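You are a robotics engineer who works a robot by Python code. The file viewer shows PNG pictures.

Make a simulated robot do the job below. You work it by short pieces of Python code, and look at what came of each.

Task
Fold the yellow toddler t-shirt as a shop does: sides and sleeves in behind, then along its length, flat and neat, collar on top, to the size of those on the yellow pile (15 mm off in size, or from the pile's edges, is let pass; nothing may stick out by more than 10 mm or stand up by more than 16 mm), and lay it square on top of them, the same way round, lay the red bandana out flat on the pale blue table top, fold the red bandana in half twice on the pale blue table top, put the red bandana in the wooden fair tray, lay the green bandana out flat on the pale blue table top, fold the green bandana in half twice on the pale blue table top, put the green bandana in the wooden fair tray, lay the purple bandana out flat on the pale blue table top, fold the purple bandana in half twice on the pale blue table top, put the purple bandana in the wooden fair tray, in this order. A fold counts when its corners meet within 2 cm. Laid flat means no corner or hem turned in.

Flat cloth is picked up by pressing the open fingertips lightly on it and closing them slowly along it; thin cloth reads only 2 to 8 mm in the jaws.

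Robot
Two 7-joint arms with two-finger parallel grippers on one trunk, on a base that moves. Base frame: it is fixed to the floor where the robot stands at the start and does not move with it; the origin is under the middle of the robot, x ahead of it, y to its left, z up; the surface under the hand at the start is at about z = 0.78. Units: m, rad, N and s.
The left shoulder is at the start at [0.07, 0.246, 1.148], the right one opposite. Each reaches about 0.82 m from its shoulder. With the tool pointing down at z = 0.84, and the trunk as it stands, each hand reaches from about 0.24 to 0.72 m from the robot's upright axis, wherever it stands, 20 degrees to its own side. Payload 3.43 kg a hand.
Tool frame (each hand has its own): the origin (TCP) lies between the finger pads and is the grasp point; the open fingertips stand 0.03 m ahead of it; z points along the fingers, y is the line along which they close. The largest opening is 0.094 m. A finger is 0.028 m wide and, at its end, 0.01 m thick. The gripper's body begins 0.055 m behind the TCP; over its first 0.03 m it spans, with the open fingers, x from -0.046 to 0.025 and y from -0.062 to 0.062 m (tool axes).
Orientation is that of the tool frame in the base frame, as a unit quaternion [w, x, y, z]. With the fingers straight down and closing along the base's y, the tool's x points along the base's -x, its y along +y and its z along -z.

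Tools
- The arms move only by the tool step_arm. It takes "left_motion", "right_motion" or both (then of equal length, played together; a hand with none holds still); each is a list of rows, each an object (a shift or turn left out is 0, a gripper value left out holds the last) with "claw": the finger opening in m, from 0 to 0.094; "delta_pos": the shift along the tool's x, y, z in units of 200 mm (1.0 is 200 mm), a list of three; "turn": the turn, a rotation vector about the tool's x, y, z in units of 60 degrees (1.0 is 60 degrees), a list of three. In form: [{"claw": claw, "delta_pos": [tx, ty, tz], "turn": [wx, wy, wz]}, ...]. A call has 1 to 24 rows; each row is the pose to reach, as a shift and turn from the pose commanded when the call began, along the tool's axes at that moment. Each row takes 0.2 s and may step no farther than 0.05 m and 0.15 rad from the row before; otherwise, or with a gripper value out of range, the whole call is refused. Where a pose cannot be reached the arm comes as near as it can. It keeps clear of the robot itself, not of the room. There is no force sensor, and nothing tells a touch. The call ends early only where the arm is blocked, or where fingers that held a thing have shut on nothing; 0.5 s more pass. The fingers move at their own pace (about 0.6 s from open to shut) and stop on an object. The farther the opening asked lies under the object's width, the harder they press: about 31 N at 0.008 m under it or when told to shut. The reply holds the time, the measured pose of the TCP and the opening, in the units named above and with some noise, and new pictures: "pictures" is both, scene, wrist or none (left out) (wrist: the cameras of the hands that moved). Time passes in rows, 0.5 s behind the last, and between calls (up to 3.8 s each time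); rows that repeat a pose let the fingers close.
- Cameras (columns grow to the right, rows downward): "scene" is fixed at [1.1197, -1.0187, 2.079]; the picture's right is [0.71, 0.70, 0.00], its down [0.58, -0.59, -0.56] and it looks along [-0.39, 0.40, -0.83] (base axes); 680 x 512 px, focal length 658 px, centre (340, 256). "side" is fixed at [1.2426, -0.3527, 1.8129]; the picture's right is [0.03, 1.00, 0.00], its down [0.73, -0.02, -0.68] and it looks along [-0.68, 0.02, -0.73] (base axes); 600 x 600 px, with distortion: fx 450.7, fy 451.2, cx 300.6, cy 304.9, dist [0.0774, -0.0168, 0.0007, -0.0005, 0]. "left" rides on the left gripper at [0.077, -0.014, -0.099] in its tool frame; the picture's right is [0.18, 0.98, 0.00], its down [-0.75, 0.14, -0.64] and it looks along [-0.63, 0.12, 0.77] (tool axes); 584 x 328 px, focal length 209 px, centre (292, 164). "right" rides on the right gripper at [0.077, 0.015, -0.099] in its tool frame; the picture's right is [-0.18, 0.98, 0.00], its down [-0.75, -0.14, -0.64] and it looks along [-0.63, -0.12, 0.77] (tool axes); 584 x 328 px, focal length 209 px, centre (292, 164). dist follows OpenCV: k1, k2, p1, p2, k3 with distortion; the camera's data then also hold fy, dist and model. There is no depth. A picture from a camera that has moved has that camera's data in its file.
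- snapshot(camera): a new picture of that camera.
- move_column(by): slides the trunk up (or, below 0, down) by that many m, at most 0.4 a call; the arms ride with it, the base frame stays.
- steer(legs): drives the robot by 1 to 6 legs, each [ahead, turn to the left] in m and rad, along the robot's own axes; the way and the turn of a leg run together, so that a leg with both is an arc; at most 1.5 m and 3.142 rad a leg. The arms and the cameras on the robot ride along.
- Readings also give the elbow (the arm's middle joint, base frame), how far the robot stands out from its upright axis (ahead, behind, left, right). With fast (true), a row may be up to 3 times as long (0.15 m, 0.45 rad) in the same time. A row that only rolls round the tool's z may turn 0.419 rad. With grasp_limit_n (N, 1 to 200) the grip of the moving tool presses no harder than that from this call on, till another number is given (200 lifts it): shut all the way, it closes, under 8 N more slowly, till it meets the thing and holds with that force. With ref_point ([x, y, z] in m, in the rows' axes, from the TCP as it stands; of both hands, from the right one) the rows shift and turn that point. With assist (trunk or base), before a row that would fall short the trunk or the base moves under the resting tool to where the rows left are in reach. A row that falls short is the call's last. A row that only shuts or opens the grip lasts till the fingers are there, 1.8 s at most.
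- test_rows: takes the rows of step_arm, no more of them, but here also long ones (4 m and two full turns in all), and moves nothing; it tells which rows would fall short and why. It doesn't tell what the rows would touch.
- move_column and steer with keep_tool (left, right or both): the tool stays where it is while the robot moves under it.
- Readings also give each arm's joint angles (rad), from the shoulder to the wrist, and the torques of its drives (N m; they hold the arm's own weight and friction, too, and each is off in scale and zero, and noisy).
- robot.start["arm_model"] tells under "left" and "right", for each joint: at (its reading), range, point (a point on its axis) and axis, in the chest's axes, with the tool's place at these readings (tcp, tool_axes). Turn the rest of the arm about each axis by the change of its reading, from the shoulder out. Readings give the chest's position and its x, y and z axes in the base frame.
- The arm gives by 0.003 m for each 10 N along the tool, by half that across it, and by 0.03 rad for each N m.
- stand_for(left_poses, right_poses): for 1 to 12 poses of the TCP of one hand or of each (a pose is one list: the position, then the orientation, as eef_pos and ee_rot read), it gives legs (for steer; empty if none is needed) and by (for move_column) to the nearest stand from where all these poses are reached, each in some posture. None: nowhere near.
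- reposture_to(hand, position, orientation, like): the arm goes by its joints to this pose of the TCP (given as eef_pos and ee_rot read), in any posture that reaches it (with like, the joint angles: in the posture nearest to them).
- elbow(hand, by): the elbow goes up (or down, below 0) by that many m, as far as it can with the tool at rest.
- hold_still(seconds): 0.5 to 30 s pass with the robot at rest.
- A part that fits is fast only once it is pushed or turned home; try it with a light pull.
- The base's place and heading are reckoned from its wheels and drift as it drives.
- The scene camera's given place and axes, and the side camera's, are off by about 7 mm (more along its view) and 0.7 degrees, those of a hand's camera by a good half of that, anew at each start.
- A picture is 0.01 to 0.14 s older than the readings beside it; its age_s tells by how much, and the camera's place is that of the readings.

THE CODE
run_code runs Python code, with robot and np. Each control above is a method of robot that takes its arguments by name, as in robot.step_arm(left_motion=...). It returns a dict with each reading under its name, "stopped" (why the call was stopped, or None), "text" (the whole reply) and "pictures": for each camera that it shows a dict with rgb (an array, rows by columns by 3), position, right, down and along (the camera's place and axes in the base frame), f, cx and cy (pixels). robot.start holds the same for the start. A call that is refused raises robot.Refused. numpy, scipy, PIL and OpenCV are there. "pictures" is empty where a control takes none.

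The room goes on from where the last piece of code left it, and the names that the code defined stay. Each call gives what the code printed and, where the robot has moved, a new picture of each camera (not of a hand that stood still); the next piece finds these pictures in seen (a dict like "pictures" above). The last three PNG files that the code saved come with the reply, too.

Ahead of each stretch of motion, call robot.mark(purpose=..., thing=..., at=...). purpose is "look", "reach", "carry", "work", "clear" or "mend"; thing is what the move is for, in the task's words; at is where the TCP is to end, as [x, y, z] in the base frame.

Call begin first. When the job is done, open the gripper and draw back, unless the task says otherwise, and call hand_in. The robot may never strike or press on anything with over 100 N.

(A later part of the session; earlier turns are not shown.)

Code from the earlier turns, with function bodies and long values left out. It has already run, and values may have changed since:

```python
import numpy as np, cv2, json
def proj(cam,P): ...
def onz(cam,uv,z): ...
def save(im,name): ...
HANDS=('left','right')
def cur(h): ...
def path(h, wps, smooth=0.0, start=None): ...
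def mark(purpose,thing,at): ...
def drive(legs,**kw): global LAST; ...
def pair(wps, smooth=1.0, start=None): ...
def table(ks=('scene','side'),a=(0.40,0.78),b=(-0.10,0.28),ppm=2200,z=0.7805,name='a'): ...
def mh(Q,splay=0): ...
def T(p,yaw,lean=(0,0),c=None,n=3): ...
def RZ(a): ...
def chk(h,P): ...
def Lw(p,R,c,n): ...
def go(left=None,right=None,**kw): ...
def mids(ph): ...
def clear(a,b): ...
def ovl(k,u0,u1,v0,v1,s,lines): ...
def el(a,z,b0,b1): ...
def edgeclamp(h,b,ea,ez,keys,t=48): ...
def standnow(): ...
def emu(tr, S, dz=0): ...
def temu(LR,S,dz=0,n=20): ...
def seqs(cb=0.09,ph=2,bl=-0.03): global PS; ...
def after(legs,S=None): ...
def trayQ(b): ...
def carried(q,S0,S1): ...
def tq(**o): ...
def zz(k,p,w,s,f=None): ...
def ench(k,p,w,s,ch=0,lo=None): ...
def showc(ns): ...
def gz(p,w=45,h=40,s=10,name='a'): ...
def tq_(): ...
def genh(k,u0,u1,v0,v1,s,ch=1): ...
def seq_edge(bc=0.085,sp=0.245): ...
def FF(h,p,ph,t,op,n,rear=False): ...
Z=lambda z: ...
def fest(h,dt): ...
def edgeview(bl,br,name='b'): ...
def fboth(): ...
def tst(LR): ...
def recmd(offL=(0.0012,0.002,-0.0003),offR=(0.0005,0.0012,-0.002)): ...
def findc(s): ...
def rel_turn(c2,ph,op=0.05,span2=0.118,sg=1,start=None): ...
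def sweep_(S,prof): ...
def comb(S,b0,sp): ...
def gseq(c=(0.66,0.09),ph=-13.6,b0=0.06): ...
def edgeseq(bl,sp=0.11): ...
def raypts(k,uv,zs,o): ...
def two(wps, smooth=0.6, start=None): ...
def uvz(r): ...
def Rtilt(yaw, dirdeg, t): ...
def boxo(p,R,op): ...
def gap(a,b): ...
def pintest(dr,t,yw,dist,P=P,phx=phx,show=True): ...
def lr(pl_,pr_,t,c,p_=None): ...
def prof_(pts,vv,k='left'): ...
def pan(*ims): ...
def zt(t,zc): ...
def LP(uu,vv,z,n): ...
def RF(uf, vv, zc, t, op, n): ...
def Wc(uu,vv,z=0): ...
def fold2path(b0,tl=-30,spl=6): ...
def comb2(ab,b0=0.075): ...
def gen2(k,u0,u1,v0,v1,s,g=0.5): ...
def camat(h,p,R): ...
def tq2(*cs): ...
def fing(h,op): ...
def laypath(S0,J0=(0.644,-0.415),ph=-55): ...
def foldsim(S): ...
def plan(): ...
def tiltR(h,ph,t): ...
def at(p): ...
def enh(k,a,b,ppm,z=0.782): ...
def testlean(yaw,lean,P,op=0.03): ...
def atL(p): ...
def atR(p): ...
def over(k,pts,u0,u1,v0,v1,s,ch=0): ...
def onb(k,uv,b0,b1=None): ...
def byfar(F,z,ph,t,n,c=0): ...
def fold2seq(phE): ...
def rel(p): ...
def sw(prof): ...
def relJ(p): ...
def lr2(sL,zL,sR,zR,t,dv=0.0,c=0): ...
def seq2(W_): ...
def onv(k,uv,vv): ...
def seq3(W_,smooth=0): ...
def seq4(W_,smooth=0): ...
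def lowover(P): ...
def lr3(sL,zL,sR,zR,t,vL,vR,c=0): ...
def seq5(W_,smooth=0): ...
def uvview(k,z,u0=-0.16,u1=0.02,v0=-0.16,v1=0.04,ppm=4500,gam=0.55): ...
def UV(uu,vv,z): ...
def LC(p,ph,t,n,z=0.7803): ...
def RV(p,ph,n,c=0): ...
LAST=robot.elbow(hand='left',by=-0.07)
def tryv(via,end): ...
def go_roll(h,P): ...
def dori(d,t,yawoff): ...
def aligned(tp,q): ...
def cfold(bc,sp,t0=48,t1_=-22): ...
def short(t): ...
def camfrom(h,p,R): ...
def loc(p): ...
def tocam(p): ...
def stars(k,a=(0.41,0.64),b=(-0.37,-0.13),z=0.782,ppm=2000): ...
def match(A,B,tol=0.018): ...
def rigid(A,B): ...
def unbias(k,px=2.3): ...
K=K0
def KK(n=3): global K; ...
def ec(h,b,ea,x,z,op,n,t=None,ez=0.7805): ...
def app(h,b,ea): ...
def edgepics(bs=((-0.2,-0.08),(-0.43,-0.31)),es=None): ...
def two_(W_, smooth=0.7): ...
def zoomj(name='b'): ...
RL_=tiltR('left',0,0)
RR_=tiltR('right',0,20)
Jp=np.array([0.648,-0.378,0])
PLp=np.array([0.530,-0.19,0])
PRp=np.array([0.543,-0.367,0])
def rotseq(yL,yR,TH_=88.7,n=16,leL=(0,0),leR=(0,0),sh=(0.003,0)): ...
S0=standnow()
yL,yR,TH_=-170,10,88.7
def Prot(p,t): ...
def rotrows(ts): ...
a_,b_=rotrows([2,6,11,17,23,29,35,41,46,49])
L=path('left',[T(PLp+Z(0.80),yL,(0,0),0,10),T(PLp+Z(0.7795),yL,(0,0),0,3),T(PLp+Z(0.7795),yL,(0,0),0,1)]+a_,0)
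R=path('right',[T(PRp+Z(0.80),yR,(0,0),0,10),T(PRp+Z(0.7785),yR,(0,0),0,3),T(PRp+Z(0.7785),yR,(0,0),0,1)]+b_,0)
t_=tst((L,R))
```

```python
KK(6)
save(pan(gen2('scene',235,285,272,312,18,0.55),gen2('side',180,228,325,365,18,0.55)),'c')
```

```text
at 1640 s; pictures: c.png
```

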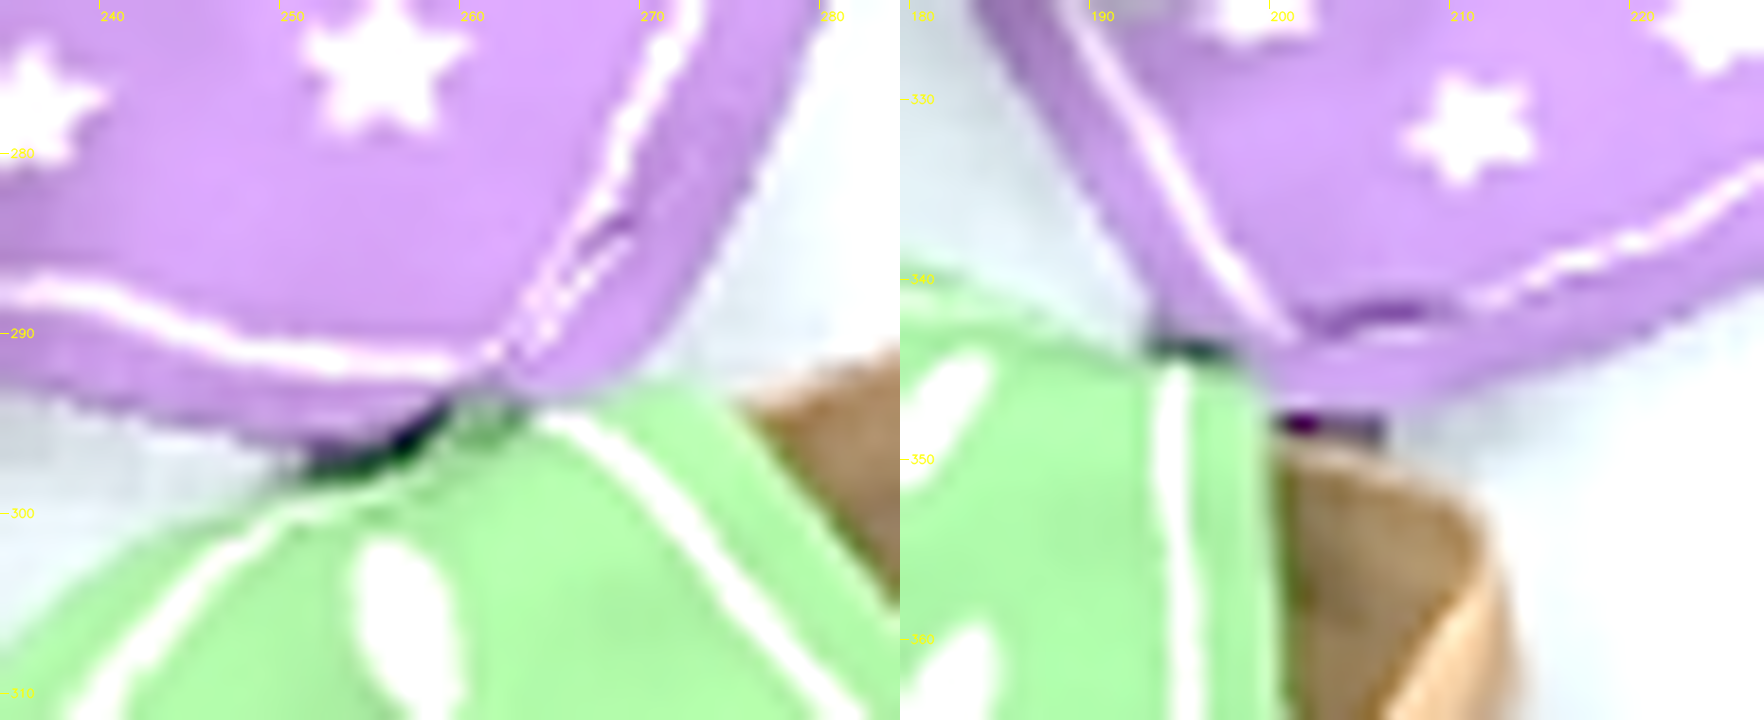

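```python
def Prot(p,t): return Jp+RZ(t)@(p-Jp)+np.array([np.interp(t,[49,88.7],[0.00166,-0.004]),0,0])
a_,b_=rotrows([52,57,63,69,75,81,86,88.7,88.7])
pl,pr=Prot(PLp,88.7),Prot(PRp,88.7);print(pl,pr)
L=path('left',a_+[T(pl+Z(0.80),yL+88.7,(0,0),0,2),T((0.46,-0.41,0.84),-88,(3,-3),0.03,4)],0)
R=path('right',b_+[T(pr+Z(0.80),yR+88.7,(0,0),0,2),T((0.59,-0.52,0.84),95,(3,3),0.03,4)],0)
t_=tst((L,R));print(t_,chk('left',L),chk('right',R),min(gap(a,b) for a,b in zip(L,R)))
if t_.startswith('every'):
    go(L,R);KK(4)
    table(a=(0.34,0.72),b=(-0.60,-0.28),ppm=2600,z=0.785,name='b')
    save(np.vstack([cv2.resize(gen2(k,0,584,0,220,1,0.6),None,fx=2.6,fy=2.6) for k in HANDS]),'a')
```

```text
[ 0.45337128 -0.49170441  0.        ] [ 0.63062066 -0.48272341  0.        ]
every row is in reach [0.023 0.105] [0.017 0.105] 0.013
left at [ 0.4577 -0.4089  0.8707] off mm [-0.7 -0.4  0.8] rot [-0.007  0.002 -0.004] grip 0.0296 q [ 1.53 -0.02  1.09  1.72 -1.41 -1.24  0.6 ]
right at [ 0.5875 -0.5215  0.8707] off mm [-1.   0.1  0.8] rot [ 0.002 -0.001 -0.002] grip 0.0302 q [ 1.3   0.93  1.39  1.84 -1.48 -1.37 -0.28]
at 1643 s; pictures: scene, right, left, side, b.png, a.png
```

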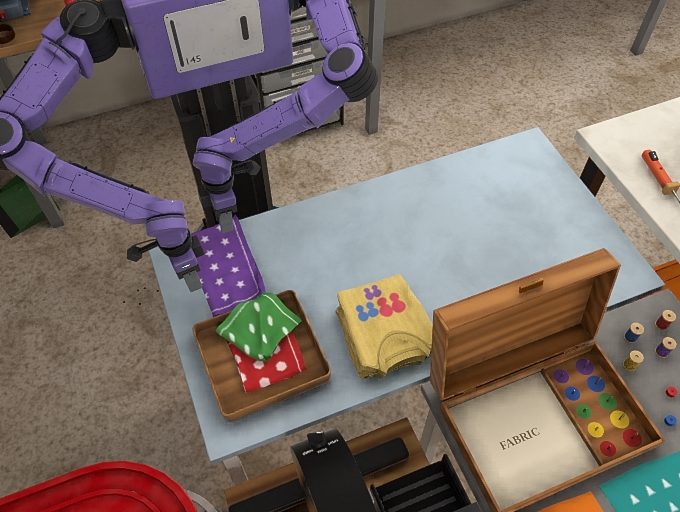

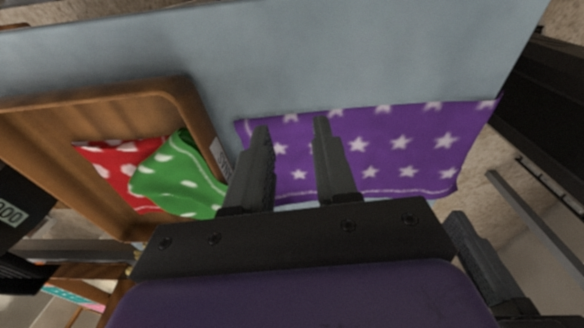

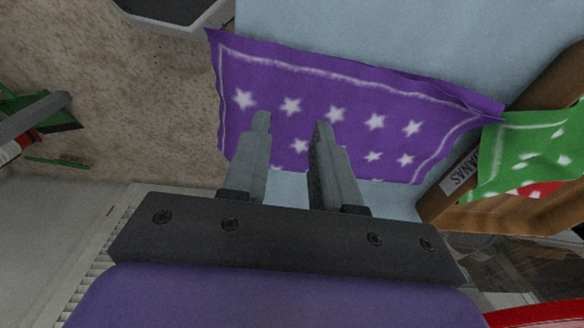

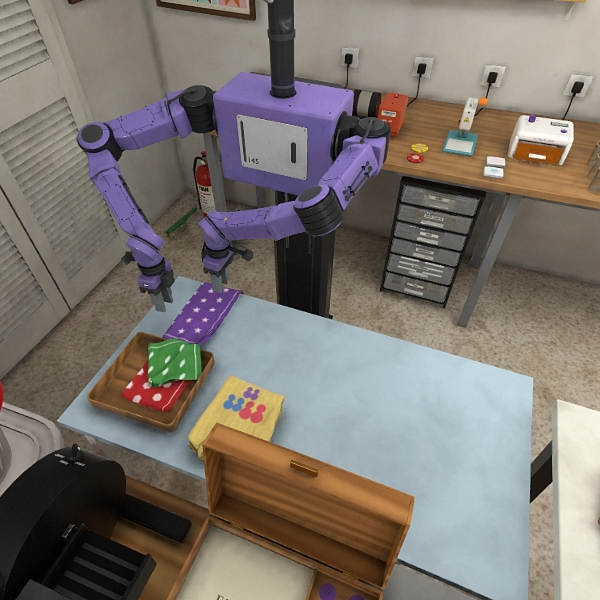

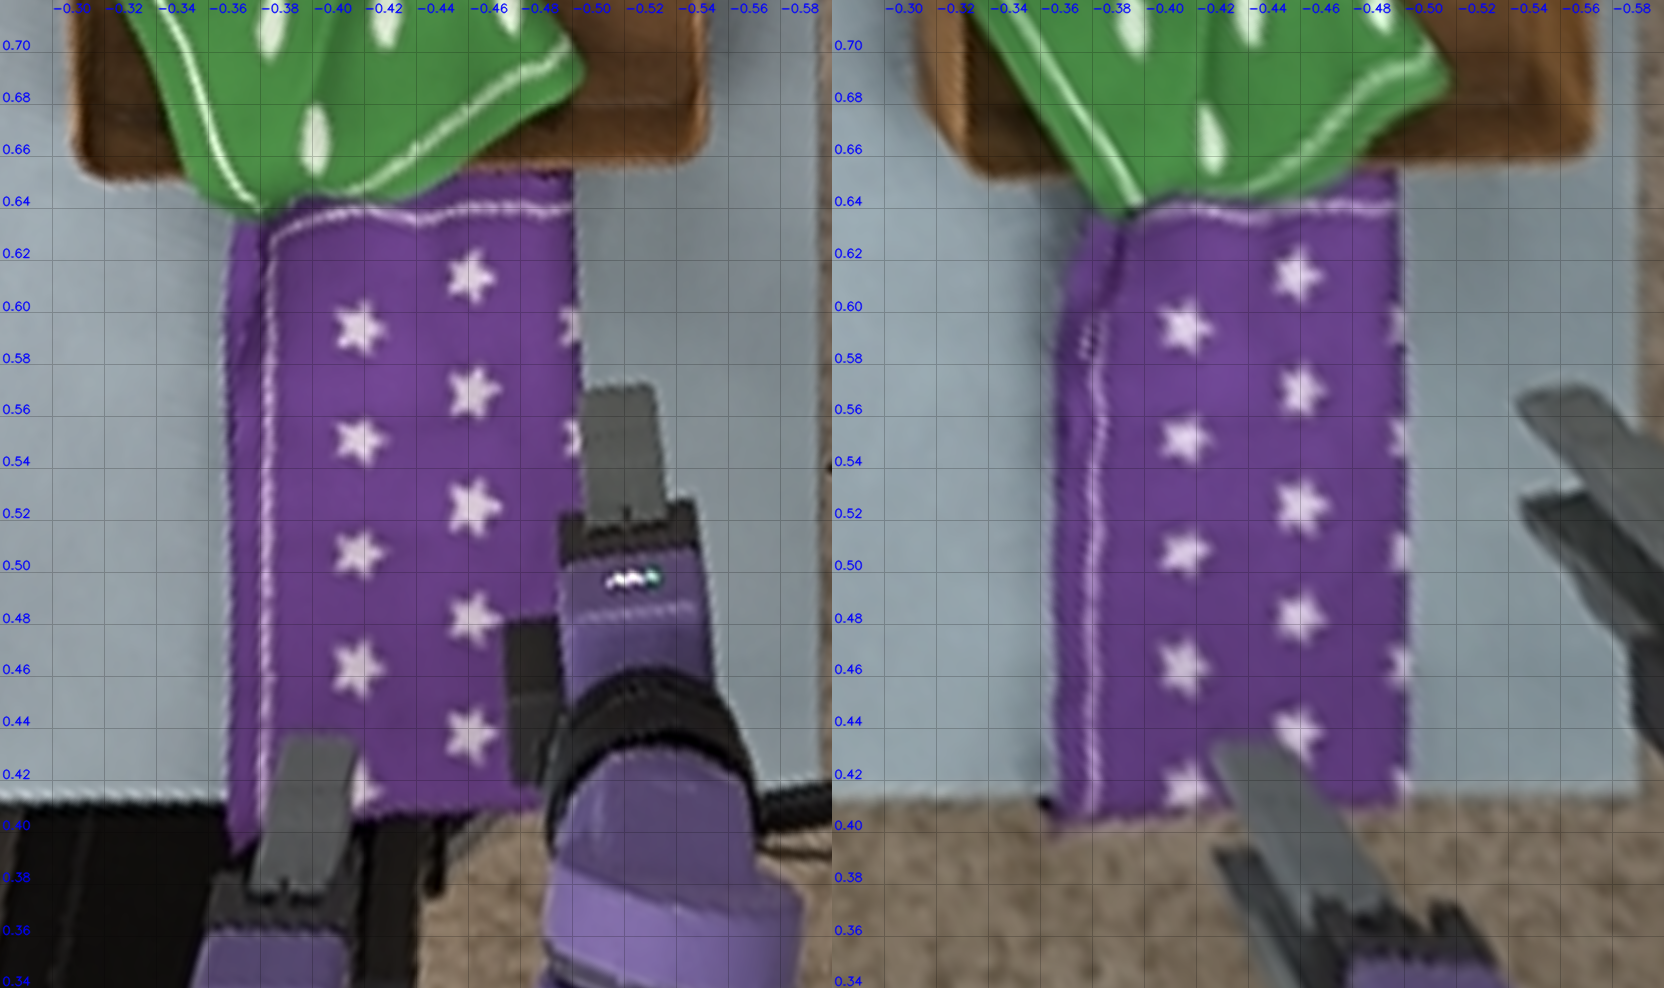

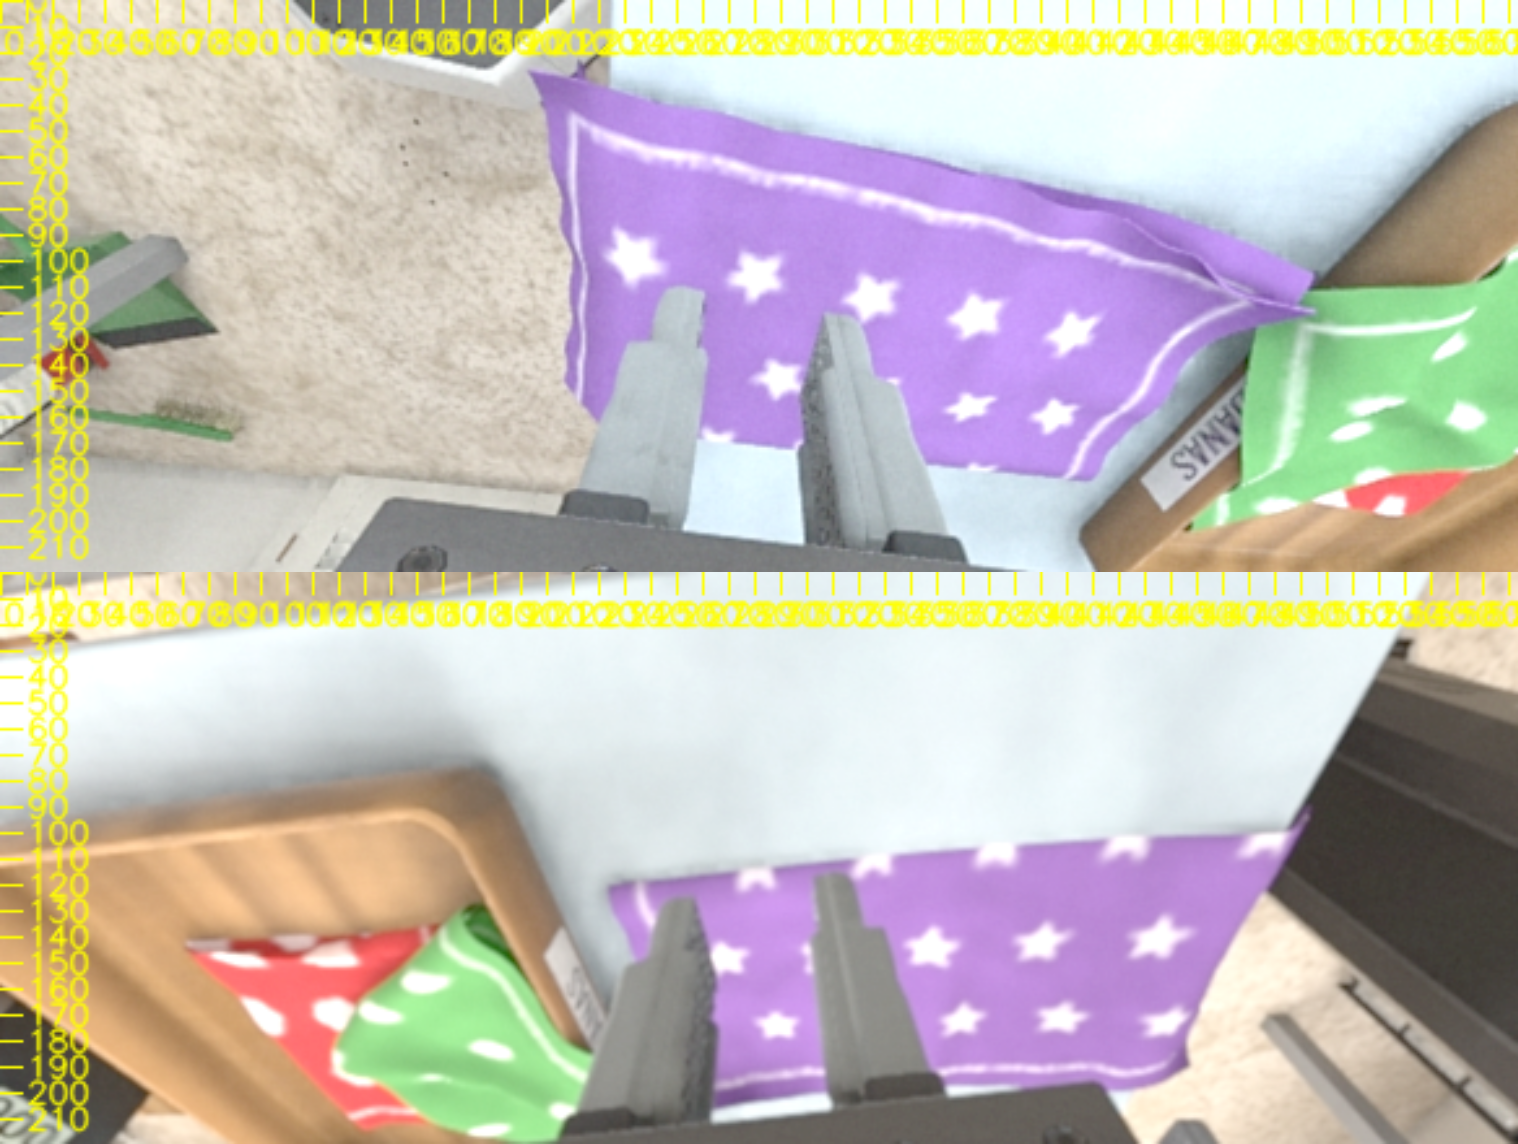

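```python
KK(6)
save(pan(genh('left',430,530,70,150,11,0),genh('left',195,255,10,70,14,0)),'a')
save(pan(gen2('scene',235,285,272,312,18,0.55),gen2('side',180,228,325,365,18,0.55)),'c')
```

```text
at 1643 s; pictures: a.png, c.png
```

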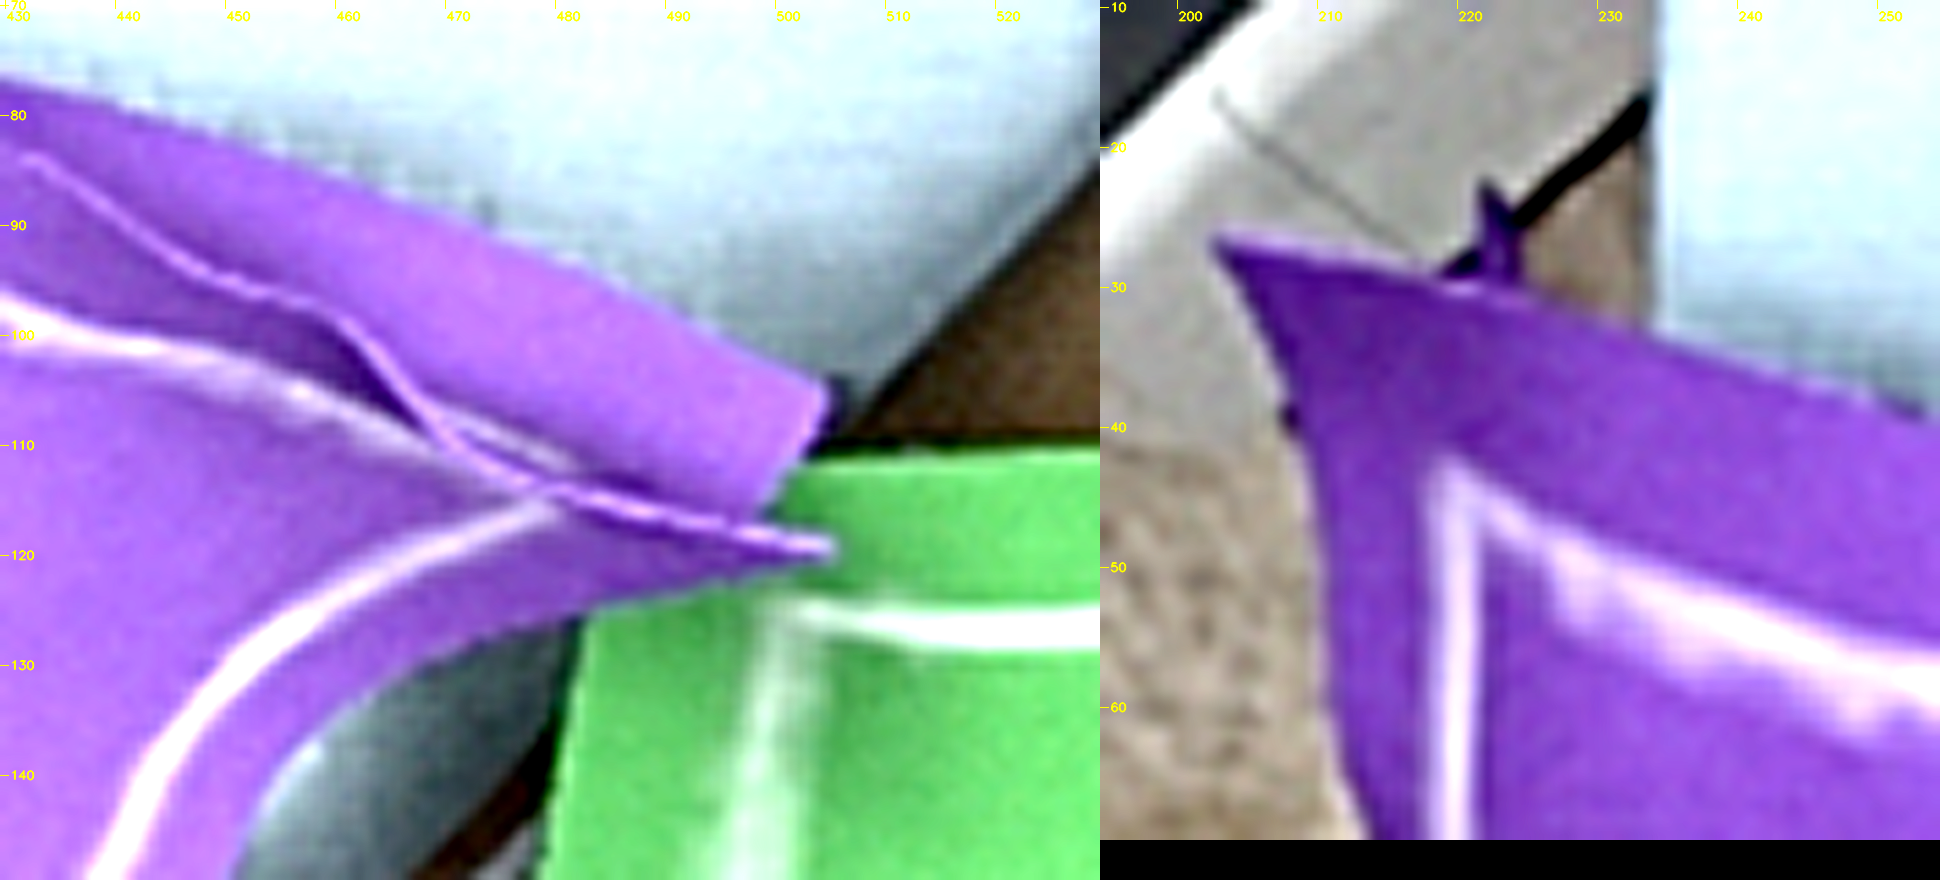

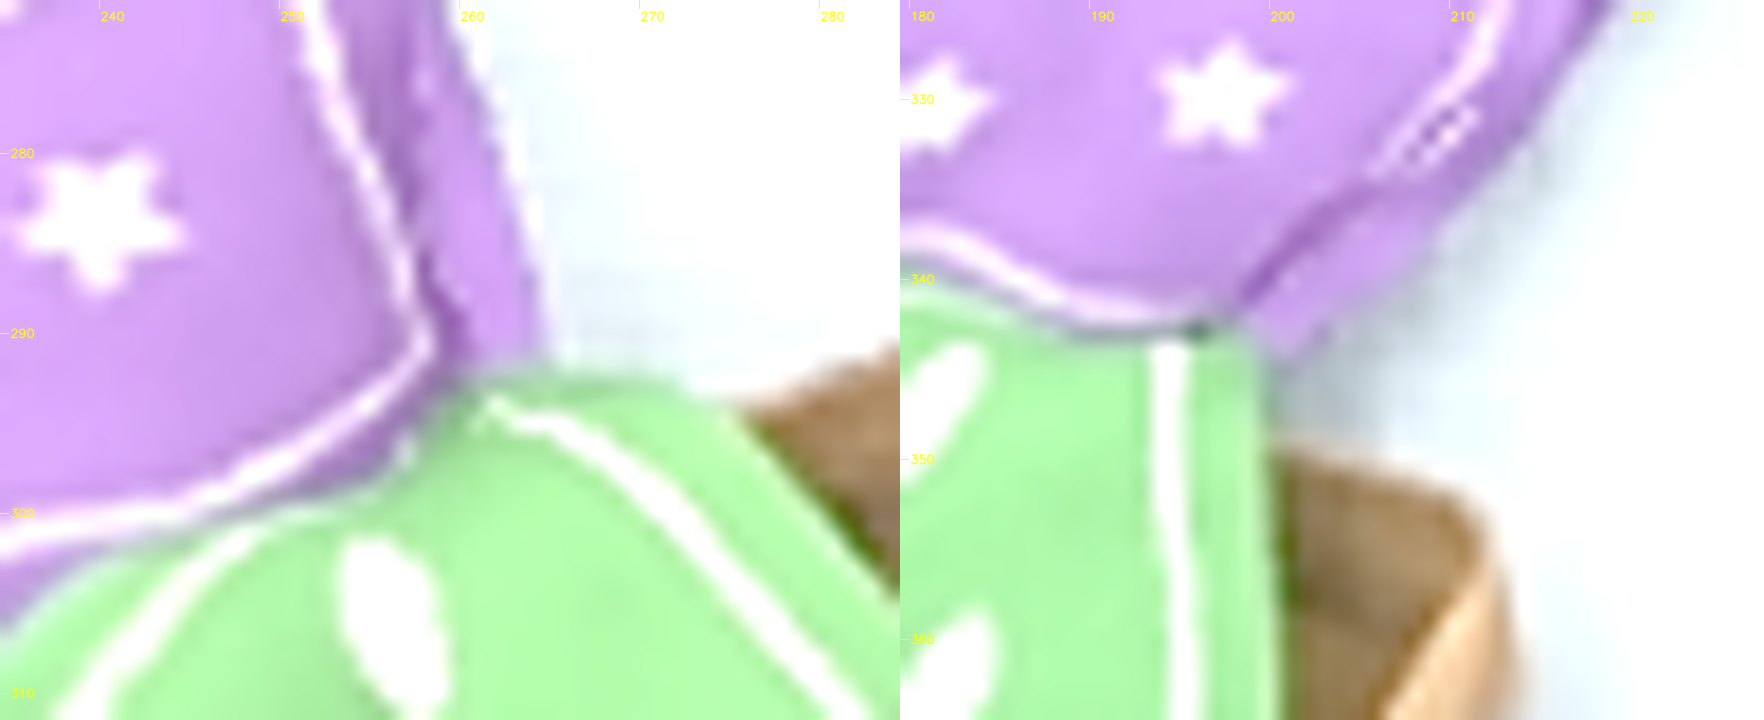

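```python
print('J tip',tq(left=(505,105.5),scene=(265,291.5),side=(201.3,344.7)))
print('Pd tip',tq(left=(505.5,119.5),scene=(260.3,291.7),side=(198.3,341.5)))
print('Pd wl',tq(left=(480,115),scene=(258.2,291)))
print('hem pt',tq(left=(470,110),side=(203.5,336)),tq(left=(459,98),side=(207,333)))
print('Pc',tq(left=(202.5,26.5),right=(457,190)))
for z in(0.755,0.765,0.775,0.785):print(z,onz(K['left'],np.array((202.5,26.5)),z),onz(K['left'],np.array((222,22)),z))
print('far closed',tq(left=(420.5,184.5),right=(235,120.5)))
print('near closed',onz(K['right'],np.array((501,99.)),0.783))
save(pan(genh('right',440,515,80,205,7,0),genh('side',228,250,280,300,30,0)),'b')
```

```text
J tip (array([ 0.6453, -0.3722,  0.8009]), [0.9, 1.7, 1.2])
Pd tip (array([ 0.6459, -0.3814,  0.8099]), [1.9, 2.7, 1.2])
Pd wl (array([ 0.6349, -0.386 ,  0.7976]), [1.0, 1.0])
hem pt (array([ 0.6174, -0.3813,  0.8013]), [0.0, 0.0]) (array([ 0.6026, -0.3765,  0.7986]), [2.2, 2.2])
Pc (array([ 0.3853, -0.372 ,  0.7727]), [0.9, 0.9])
0.755 [ 0.37945879 -0.37665675  0.755     ] [ 0.39521831 -0.3700155   0.755     ]
0.765 [ 0.38227387 -0.37425862  0.765     ] [ 0.39727714 -0.36793607  0.765     ]
0.775 [ 0.38508896 -0.3718605   0.775     ] [ 0.39933597 -0.36585664  0.775     ]
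0.785 [ 0.38790404 -0.36946237  0.785     ] [ 0.4013948  -0.36377721  0.785     ]
far closed (array([ 0.6568, -0.4978,  0.7814]), [3.1, 3.1])
near closed [ 0.40970788 -0.5073239   0.783     ]
at 1643 s; pictures: b.png
```

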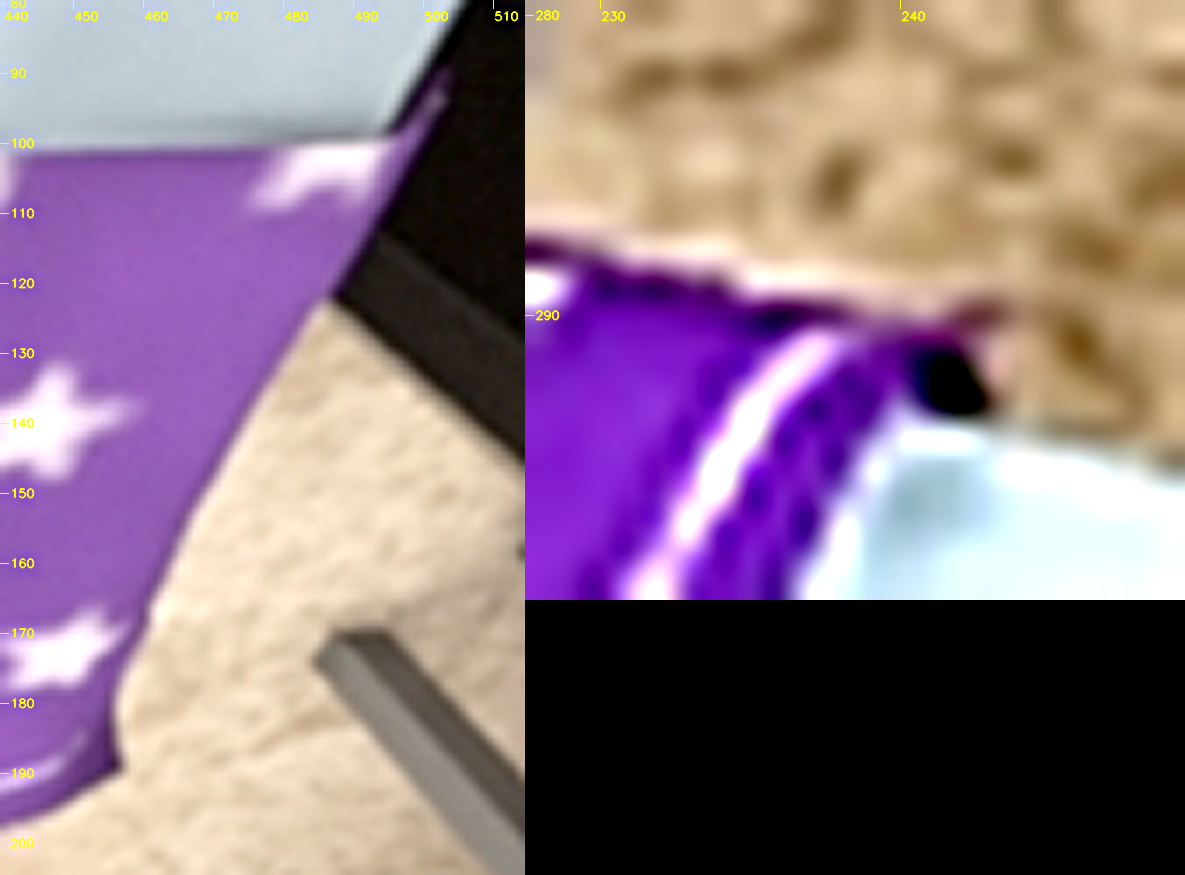

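```python
ST2=stars('scene',a=(0.41,0.63),b=(-0.49,-0.39));ST2b=stars('side',a=(0.41,0.63),b=(-0.49,-0.39));print(len(ST2),len(ST2b))
S0=standnow()
def cf2(t0=52,t1_=-30,bc=-0.4365,sp=0.105):
    W_=[((0.445,bc,0.83),0,sp,14,0.06,1),((0.405,bc,0.795),0,sp,35,0.075,1),((0.412,bc,0.778),0,sp,t0,0.07,1),((0.402,bc,0.783),0,sp,t0,0,1),((0.422,bc,0.815),0,sp,42,0,1),((0.458,bc,0.852),0,sp,20,0,1),((0.50,bc,0.886),0,sp,4,0,1),((0.535,bc,0.886),0,sp,-6,0,1),((0.568,bc,0.865),0,sp,-14,0,1),((0.60,bc,0.835),0,sp,t1_*0.75,0,1),((0.627,bc,0.808),0,sp,t1_,0,1),((0.638,bc,0.82),0,sp,t1_+8,0.026,1),((0.65,bc,0.85),0,sp,-10,0.03,1)]
    return mh(pair(W_,0,start=[0.47,bc,0.85,0,sp,5,0.05]),0.5)
for da,hd in[(0.02,-12),(0.03,-10),(0.035,-12),(0.045,-10)]:
    for t0 in(50,58):print(da,hd,t0,short(temu(cf2(t0),(S0[0]+da,S0[1]-da*0.1,hd),0)))
```

```text
9 9
0.02 -12 50 right: row 11 (row 11: the arm is stretched; short by 0.004 m and 0.017 rad
0.02 -12 58 right: row 11 (row 11: the arm is stretched; short by 0.004 m and 0.017 rad
0.03 -10 50 OK
0.03 -10 58 OK
0.035 -12 50 OK
0.035 -12 58 OK
0.045 -10 50 OK
0.045 -10 58 OK
at 1643 s; pictures: scene, side
```

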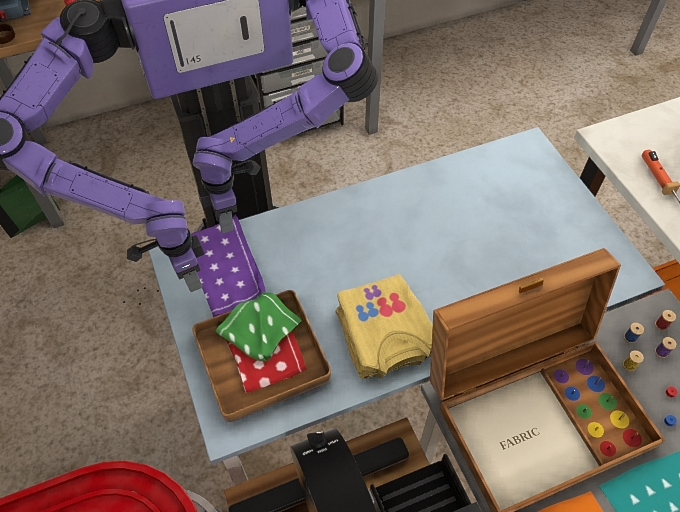

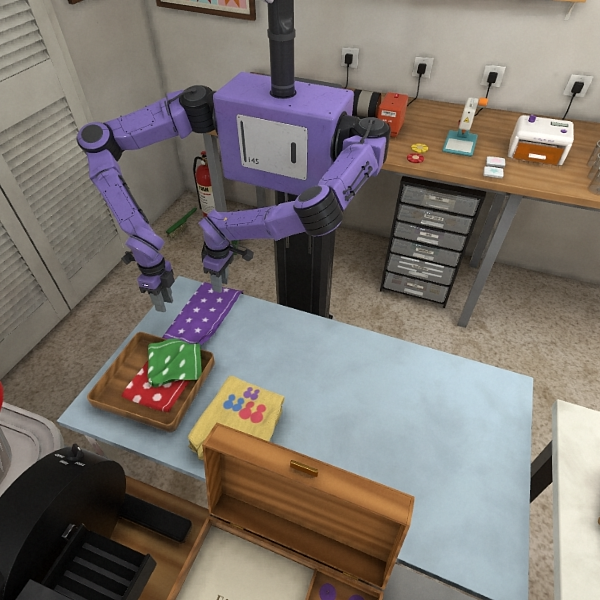

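```python
def st2(): return {k:stars(k,a=(0.41,0.63),b=(-0.49,-0.39),z=0.784) for k in HANDS}
B4=st2()
mark('reach','purple bandana',cur('left')[0]);drive([[0.036,-0.192]],keep_tool='both');print(standnow(),LAST['stopped'])
KK(4);AF=st2()
for k in HANDS:
    A,B=match(AF[k],B4[k]);A2,B2=match(AF[k],stars('scene',a=(0.41,0.63),b=(-0.49,-0.39),z=0.784));print(k,len(A),np.round((B-A).mean(0)*1e3,1),'vs scene',np.round((B2-A2).mean(0)*1e3,1))
```

```text
[0.0105, -0.3444, -0.602] [0.52, 0.27, 0.33, 0.48]
left at [ 0.4585 -0.4092  0.8702] off mm [ 0.1 -0.7  0.3] rot [-0.004  0.005 -0.004] grip 0.0296 q [ 1.59  0.14  1.02  1.96 -1.52 -1.22  0.9 ]
right at [ 0.5882 -0.5226  0.8705] off mm [-0.3 -1.   0.6] rot [-0.     0.003 -0.003] grip 0.0302 q [ 1.3   0.69  1.38  1.78 -1.47 -1.42 -0.28]
[  0.15688016  -0.31866186 -11.04368702   1.2375    ] None
left 8 [-0.3  0.1] vs scene [-0.8 -0.1]
right 7 [ 0.  -1.1] vs scene [-2.4  1.7]
at 1646 s; pictures: scene, side
```

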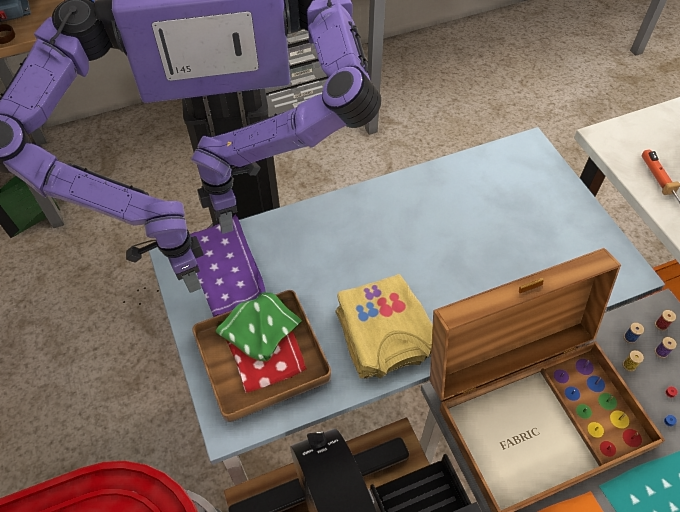

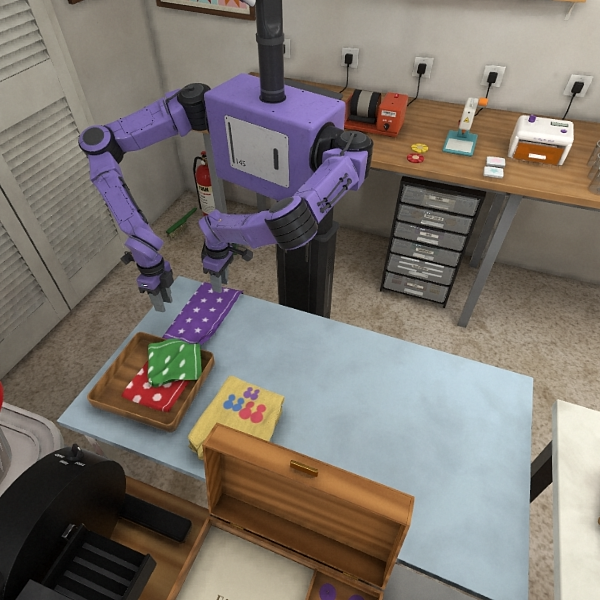

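```python
RL_=tiltR('left',0,12)
L=path('left',[Lw((0.60,-0.395,0.84),RL_,0.0,5),Lw((0.630,-0.389,0.822),RL_,0,2),Lw((0.632,-0.388,0.811),RL_,0,2),Lw((0.633,-0.384,0.803),RL_,0,2),Lw((0.634,-0.380,0.794),RL_,0,2),Lw((0.635,-0.379,0.7835),RL_,0,3),Lw((0.635,-0.379,0.7835),RL_,0,1),Lw((0.631,-0.379,0.812),RL_,0,3),Lw((0.575,-0.384,0.835),tiltR('left',0,8),0.03,3)],0.3)
R=path('right',[Lw((0.50,-0.515,0.84),tiltR('right',0,8),0.05,6)],0)
t_=tst((L,R));R=R+[R[-1]]*(len(L)-len(R));print(t_,chk('left',L),min(gap(a,b) for a,b in zip(L,R)))
if t_.startswith('every'):
    mark('work','purple bandana (flatten the corner)',L[15][0]);go(L,R);KK(6)
    save(pan(genh('left',300,420,50,160,8,0),gen2('scene',235,285,272,312,12,0.55),gen2('side',180,228,325,365,12,0.55)),'a')
```

```text
every row is in reach [0.027 0.034] 0.027
left at [ 0.5706 -0.3851  0.8646] off mm [-0.2 -1.1 -0.1] rot [-0.004  0.001 -0.003] grip 0.0302 q [ 1.61  0.24  0.99  1.78 -1.48 -1.21  0.59]
right at [ 0.4956 -0.5158  0.8706] off mm [-0.2 -0.8  0.9] rot [ 0.003  0.001 -0.005] grip 0.0502 q [ 1.3   0.84  1.26  2.17 -1.75 -1.45  0.13]
at 1651 s; pictures: scene, right, left, side
```

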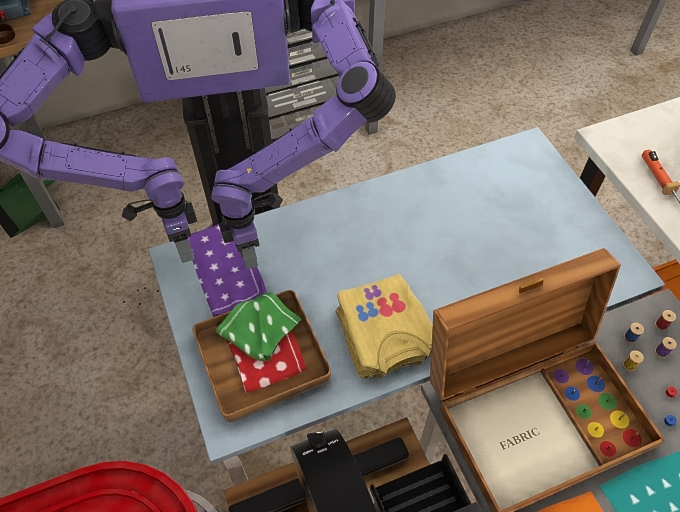

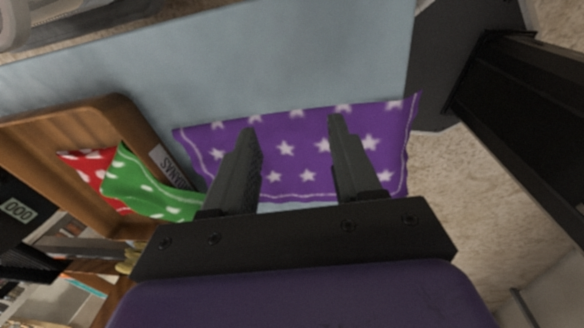

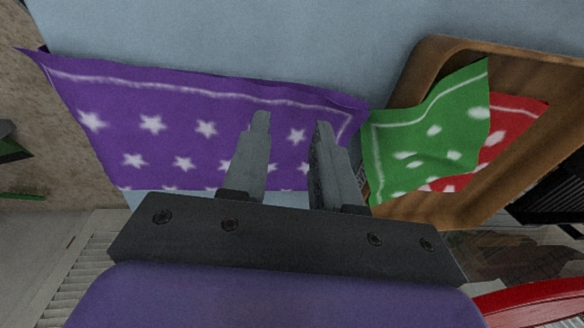

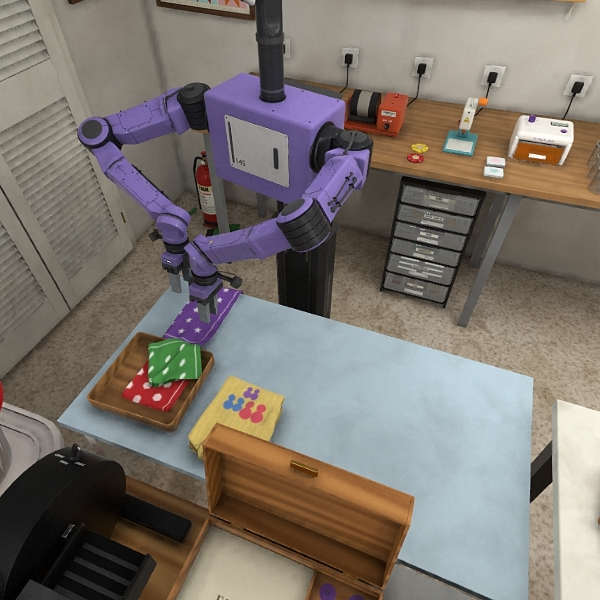

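```python
save(pan(genh('left',310,400,70,150,11,0),gen2('scene',240,280,275,310,12,0.55),gen2('side',185,225,325,360,12,0.55)),'d')
```

```text
at 1651 s; pictures: d.png
```

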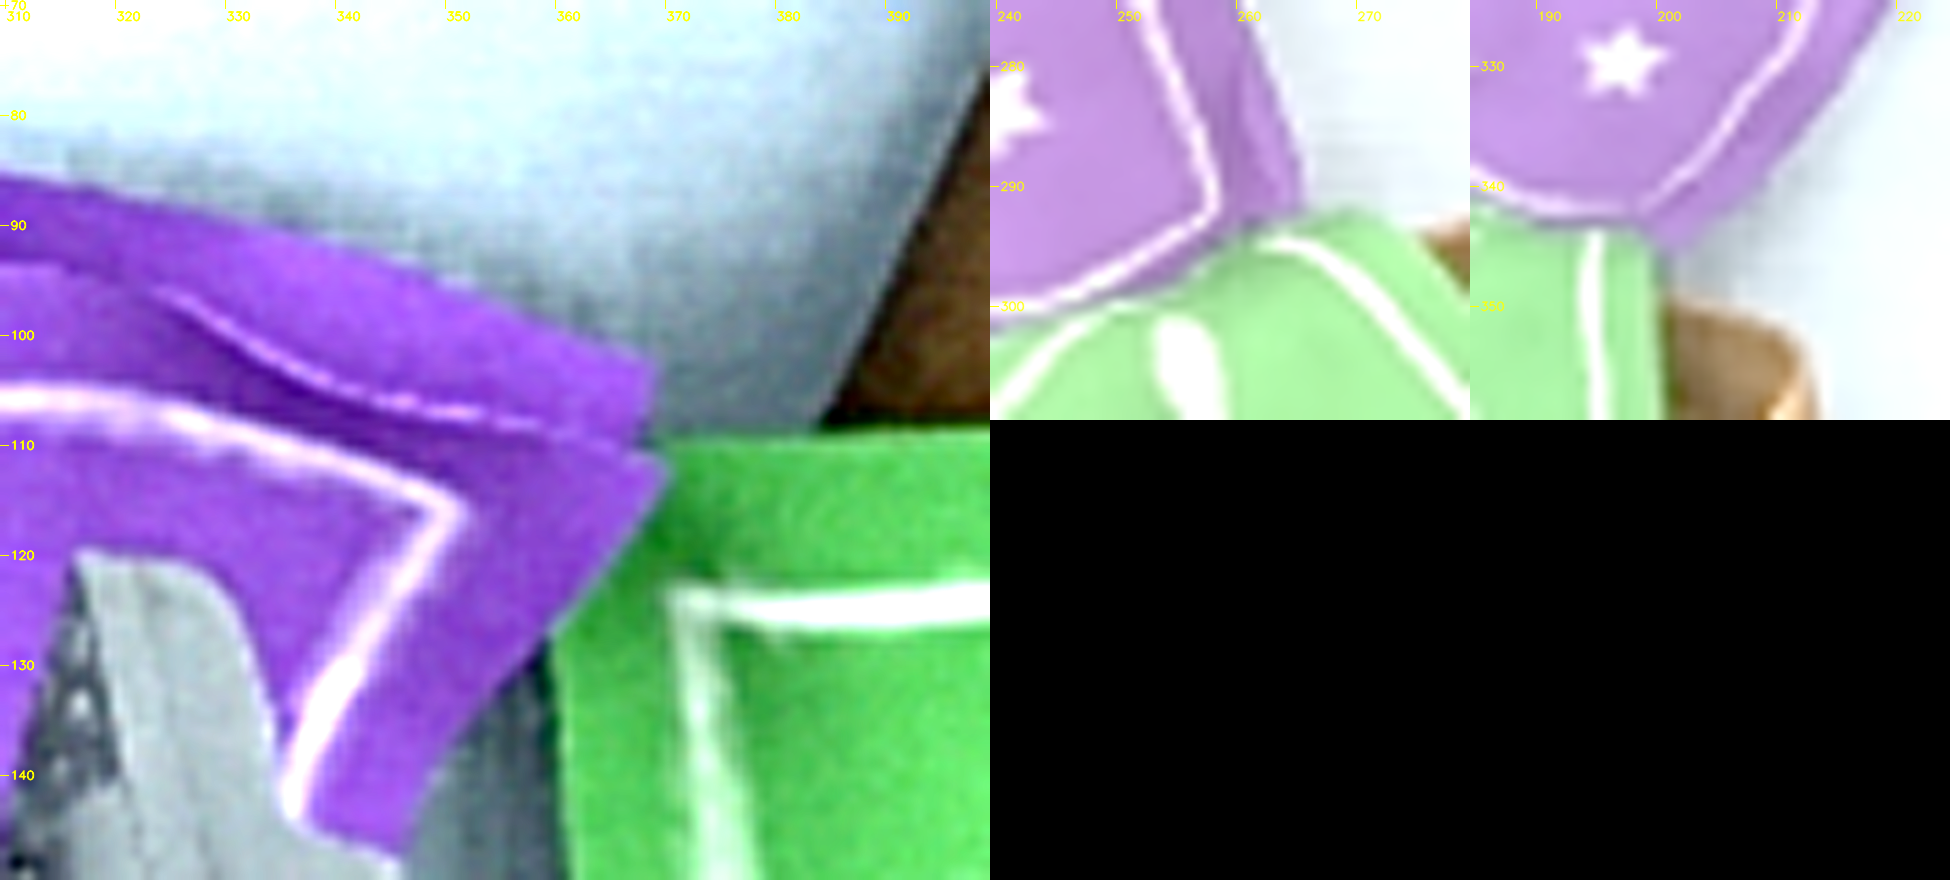

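```python
print('J tip',tq(left=(369,103),scene=(265.7,291.5),side=(201.5,345.5)),'Pd',tq(left=(370,111.5),scene=(263,292.3)))
_n=[0]
def sv2(im): _n[0]+=1;save(im,'p%d'%_n[0])
TC=55;bL,bR,eL,eR=-0.384,-0.490,0.407,0.408
def app(h,b,ea): return path(h,[Lw((0.445,b,0.832),tiltR(h,0,16),0.07,5),ec(h,b,ea,-0.036,-0.002,0.075,3,36),ec(h,b,ea,-0.028,-0.040,0.075,4)],0.6)
L=app('left',bL,eL);R=app('right',bR,eR)
t_=tst((L,R));print(t_,chk('left',L),chk('right',R),min(gap(a,b) for a,b in zip(L,R)))
def edgepics2():
    o=[]
    for k,(b0,b1),ea in zip(HANDS,((-0.45,-0.33),(-0.55,-0.43)),(eL,eR)):
        im=np.ascontiguousarray(gen2(k,220,360,50,190,7,0.6))
        for z,col in((0.78,(255,255,0)),(0.755,(0,255,0))):
            q=(proj(K[k],np.array([(ea,b,z) for b in np.linspace(b0,b1,10)]))-[220,50])*7;cv2.polylines(im,[q.astype(np.int32)],False,col,1,cv2.LINE_AA)
        o.append(im)
    sv2(pan(*o))
if t_.startswith('every'):
    mark('reach','purple bandana',R[-1][0]);go(L,R);KK(4);edgepics2()
```

```text
J tip (array([ 0.6459, -0.3706,  0.7992]), [1.6, 2.4, 1.8]) Pd (array([ 0.6469, -0.3765,  0.8039]), [2.1, 2.1])
every row is in reach [0.027 0.116] [0.021 0.116] 0.014
left at [ 0.3769 -0.3843  0.7881] off mm [ 0.9 -0.3 -0.3] rot [-0.004  0.001 -0.002] grip 0.076 q [ 0.89 -0.18  0.78  1.73 -1.83 -2.65  2.07]
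right at [ 0.3763 -0.4905  0.79  ] off mm [-0.6 -0.5  1.6] rot [-0.003  0.006 -0.002] grip 0.0734 q [ 1.06  0.44  0.52  2.15 -2.86 -2.12  1.48]
at 1656 s; pictures: scene, right, left, side, p1.png
```

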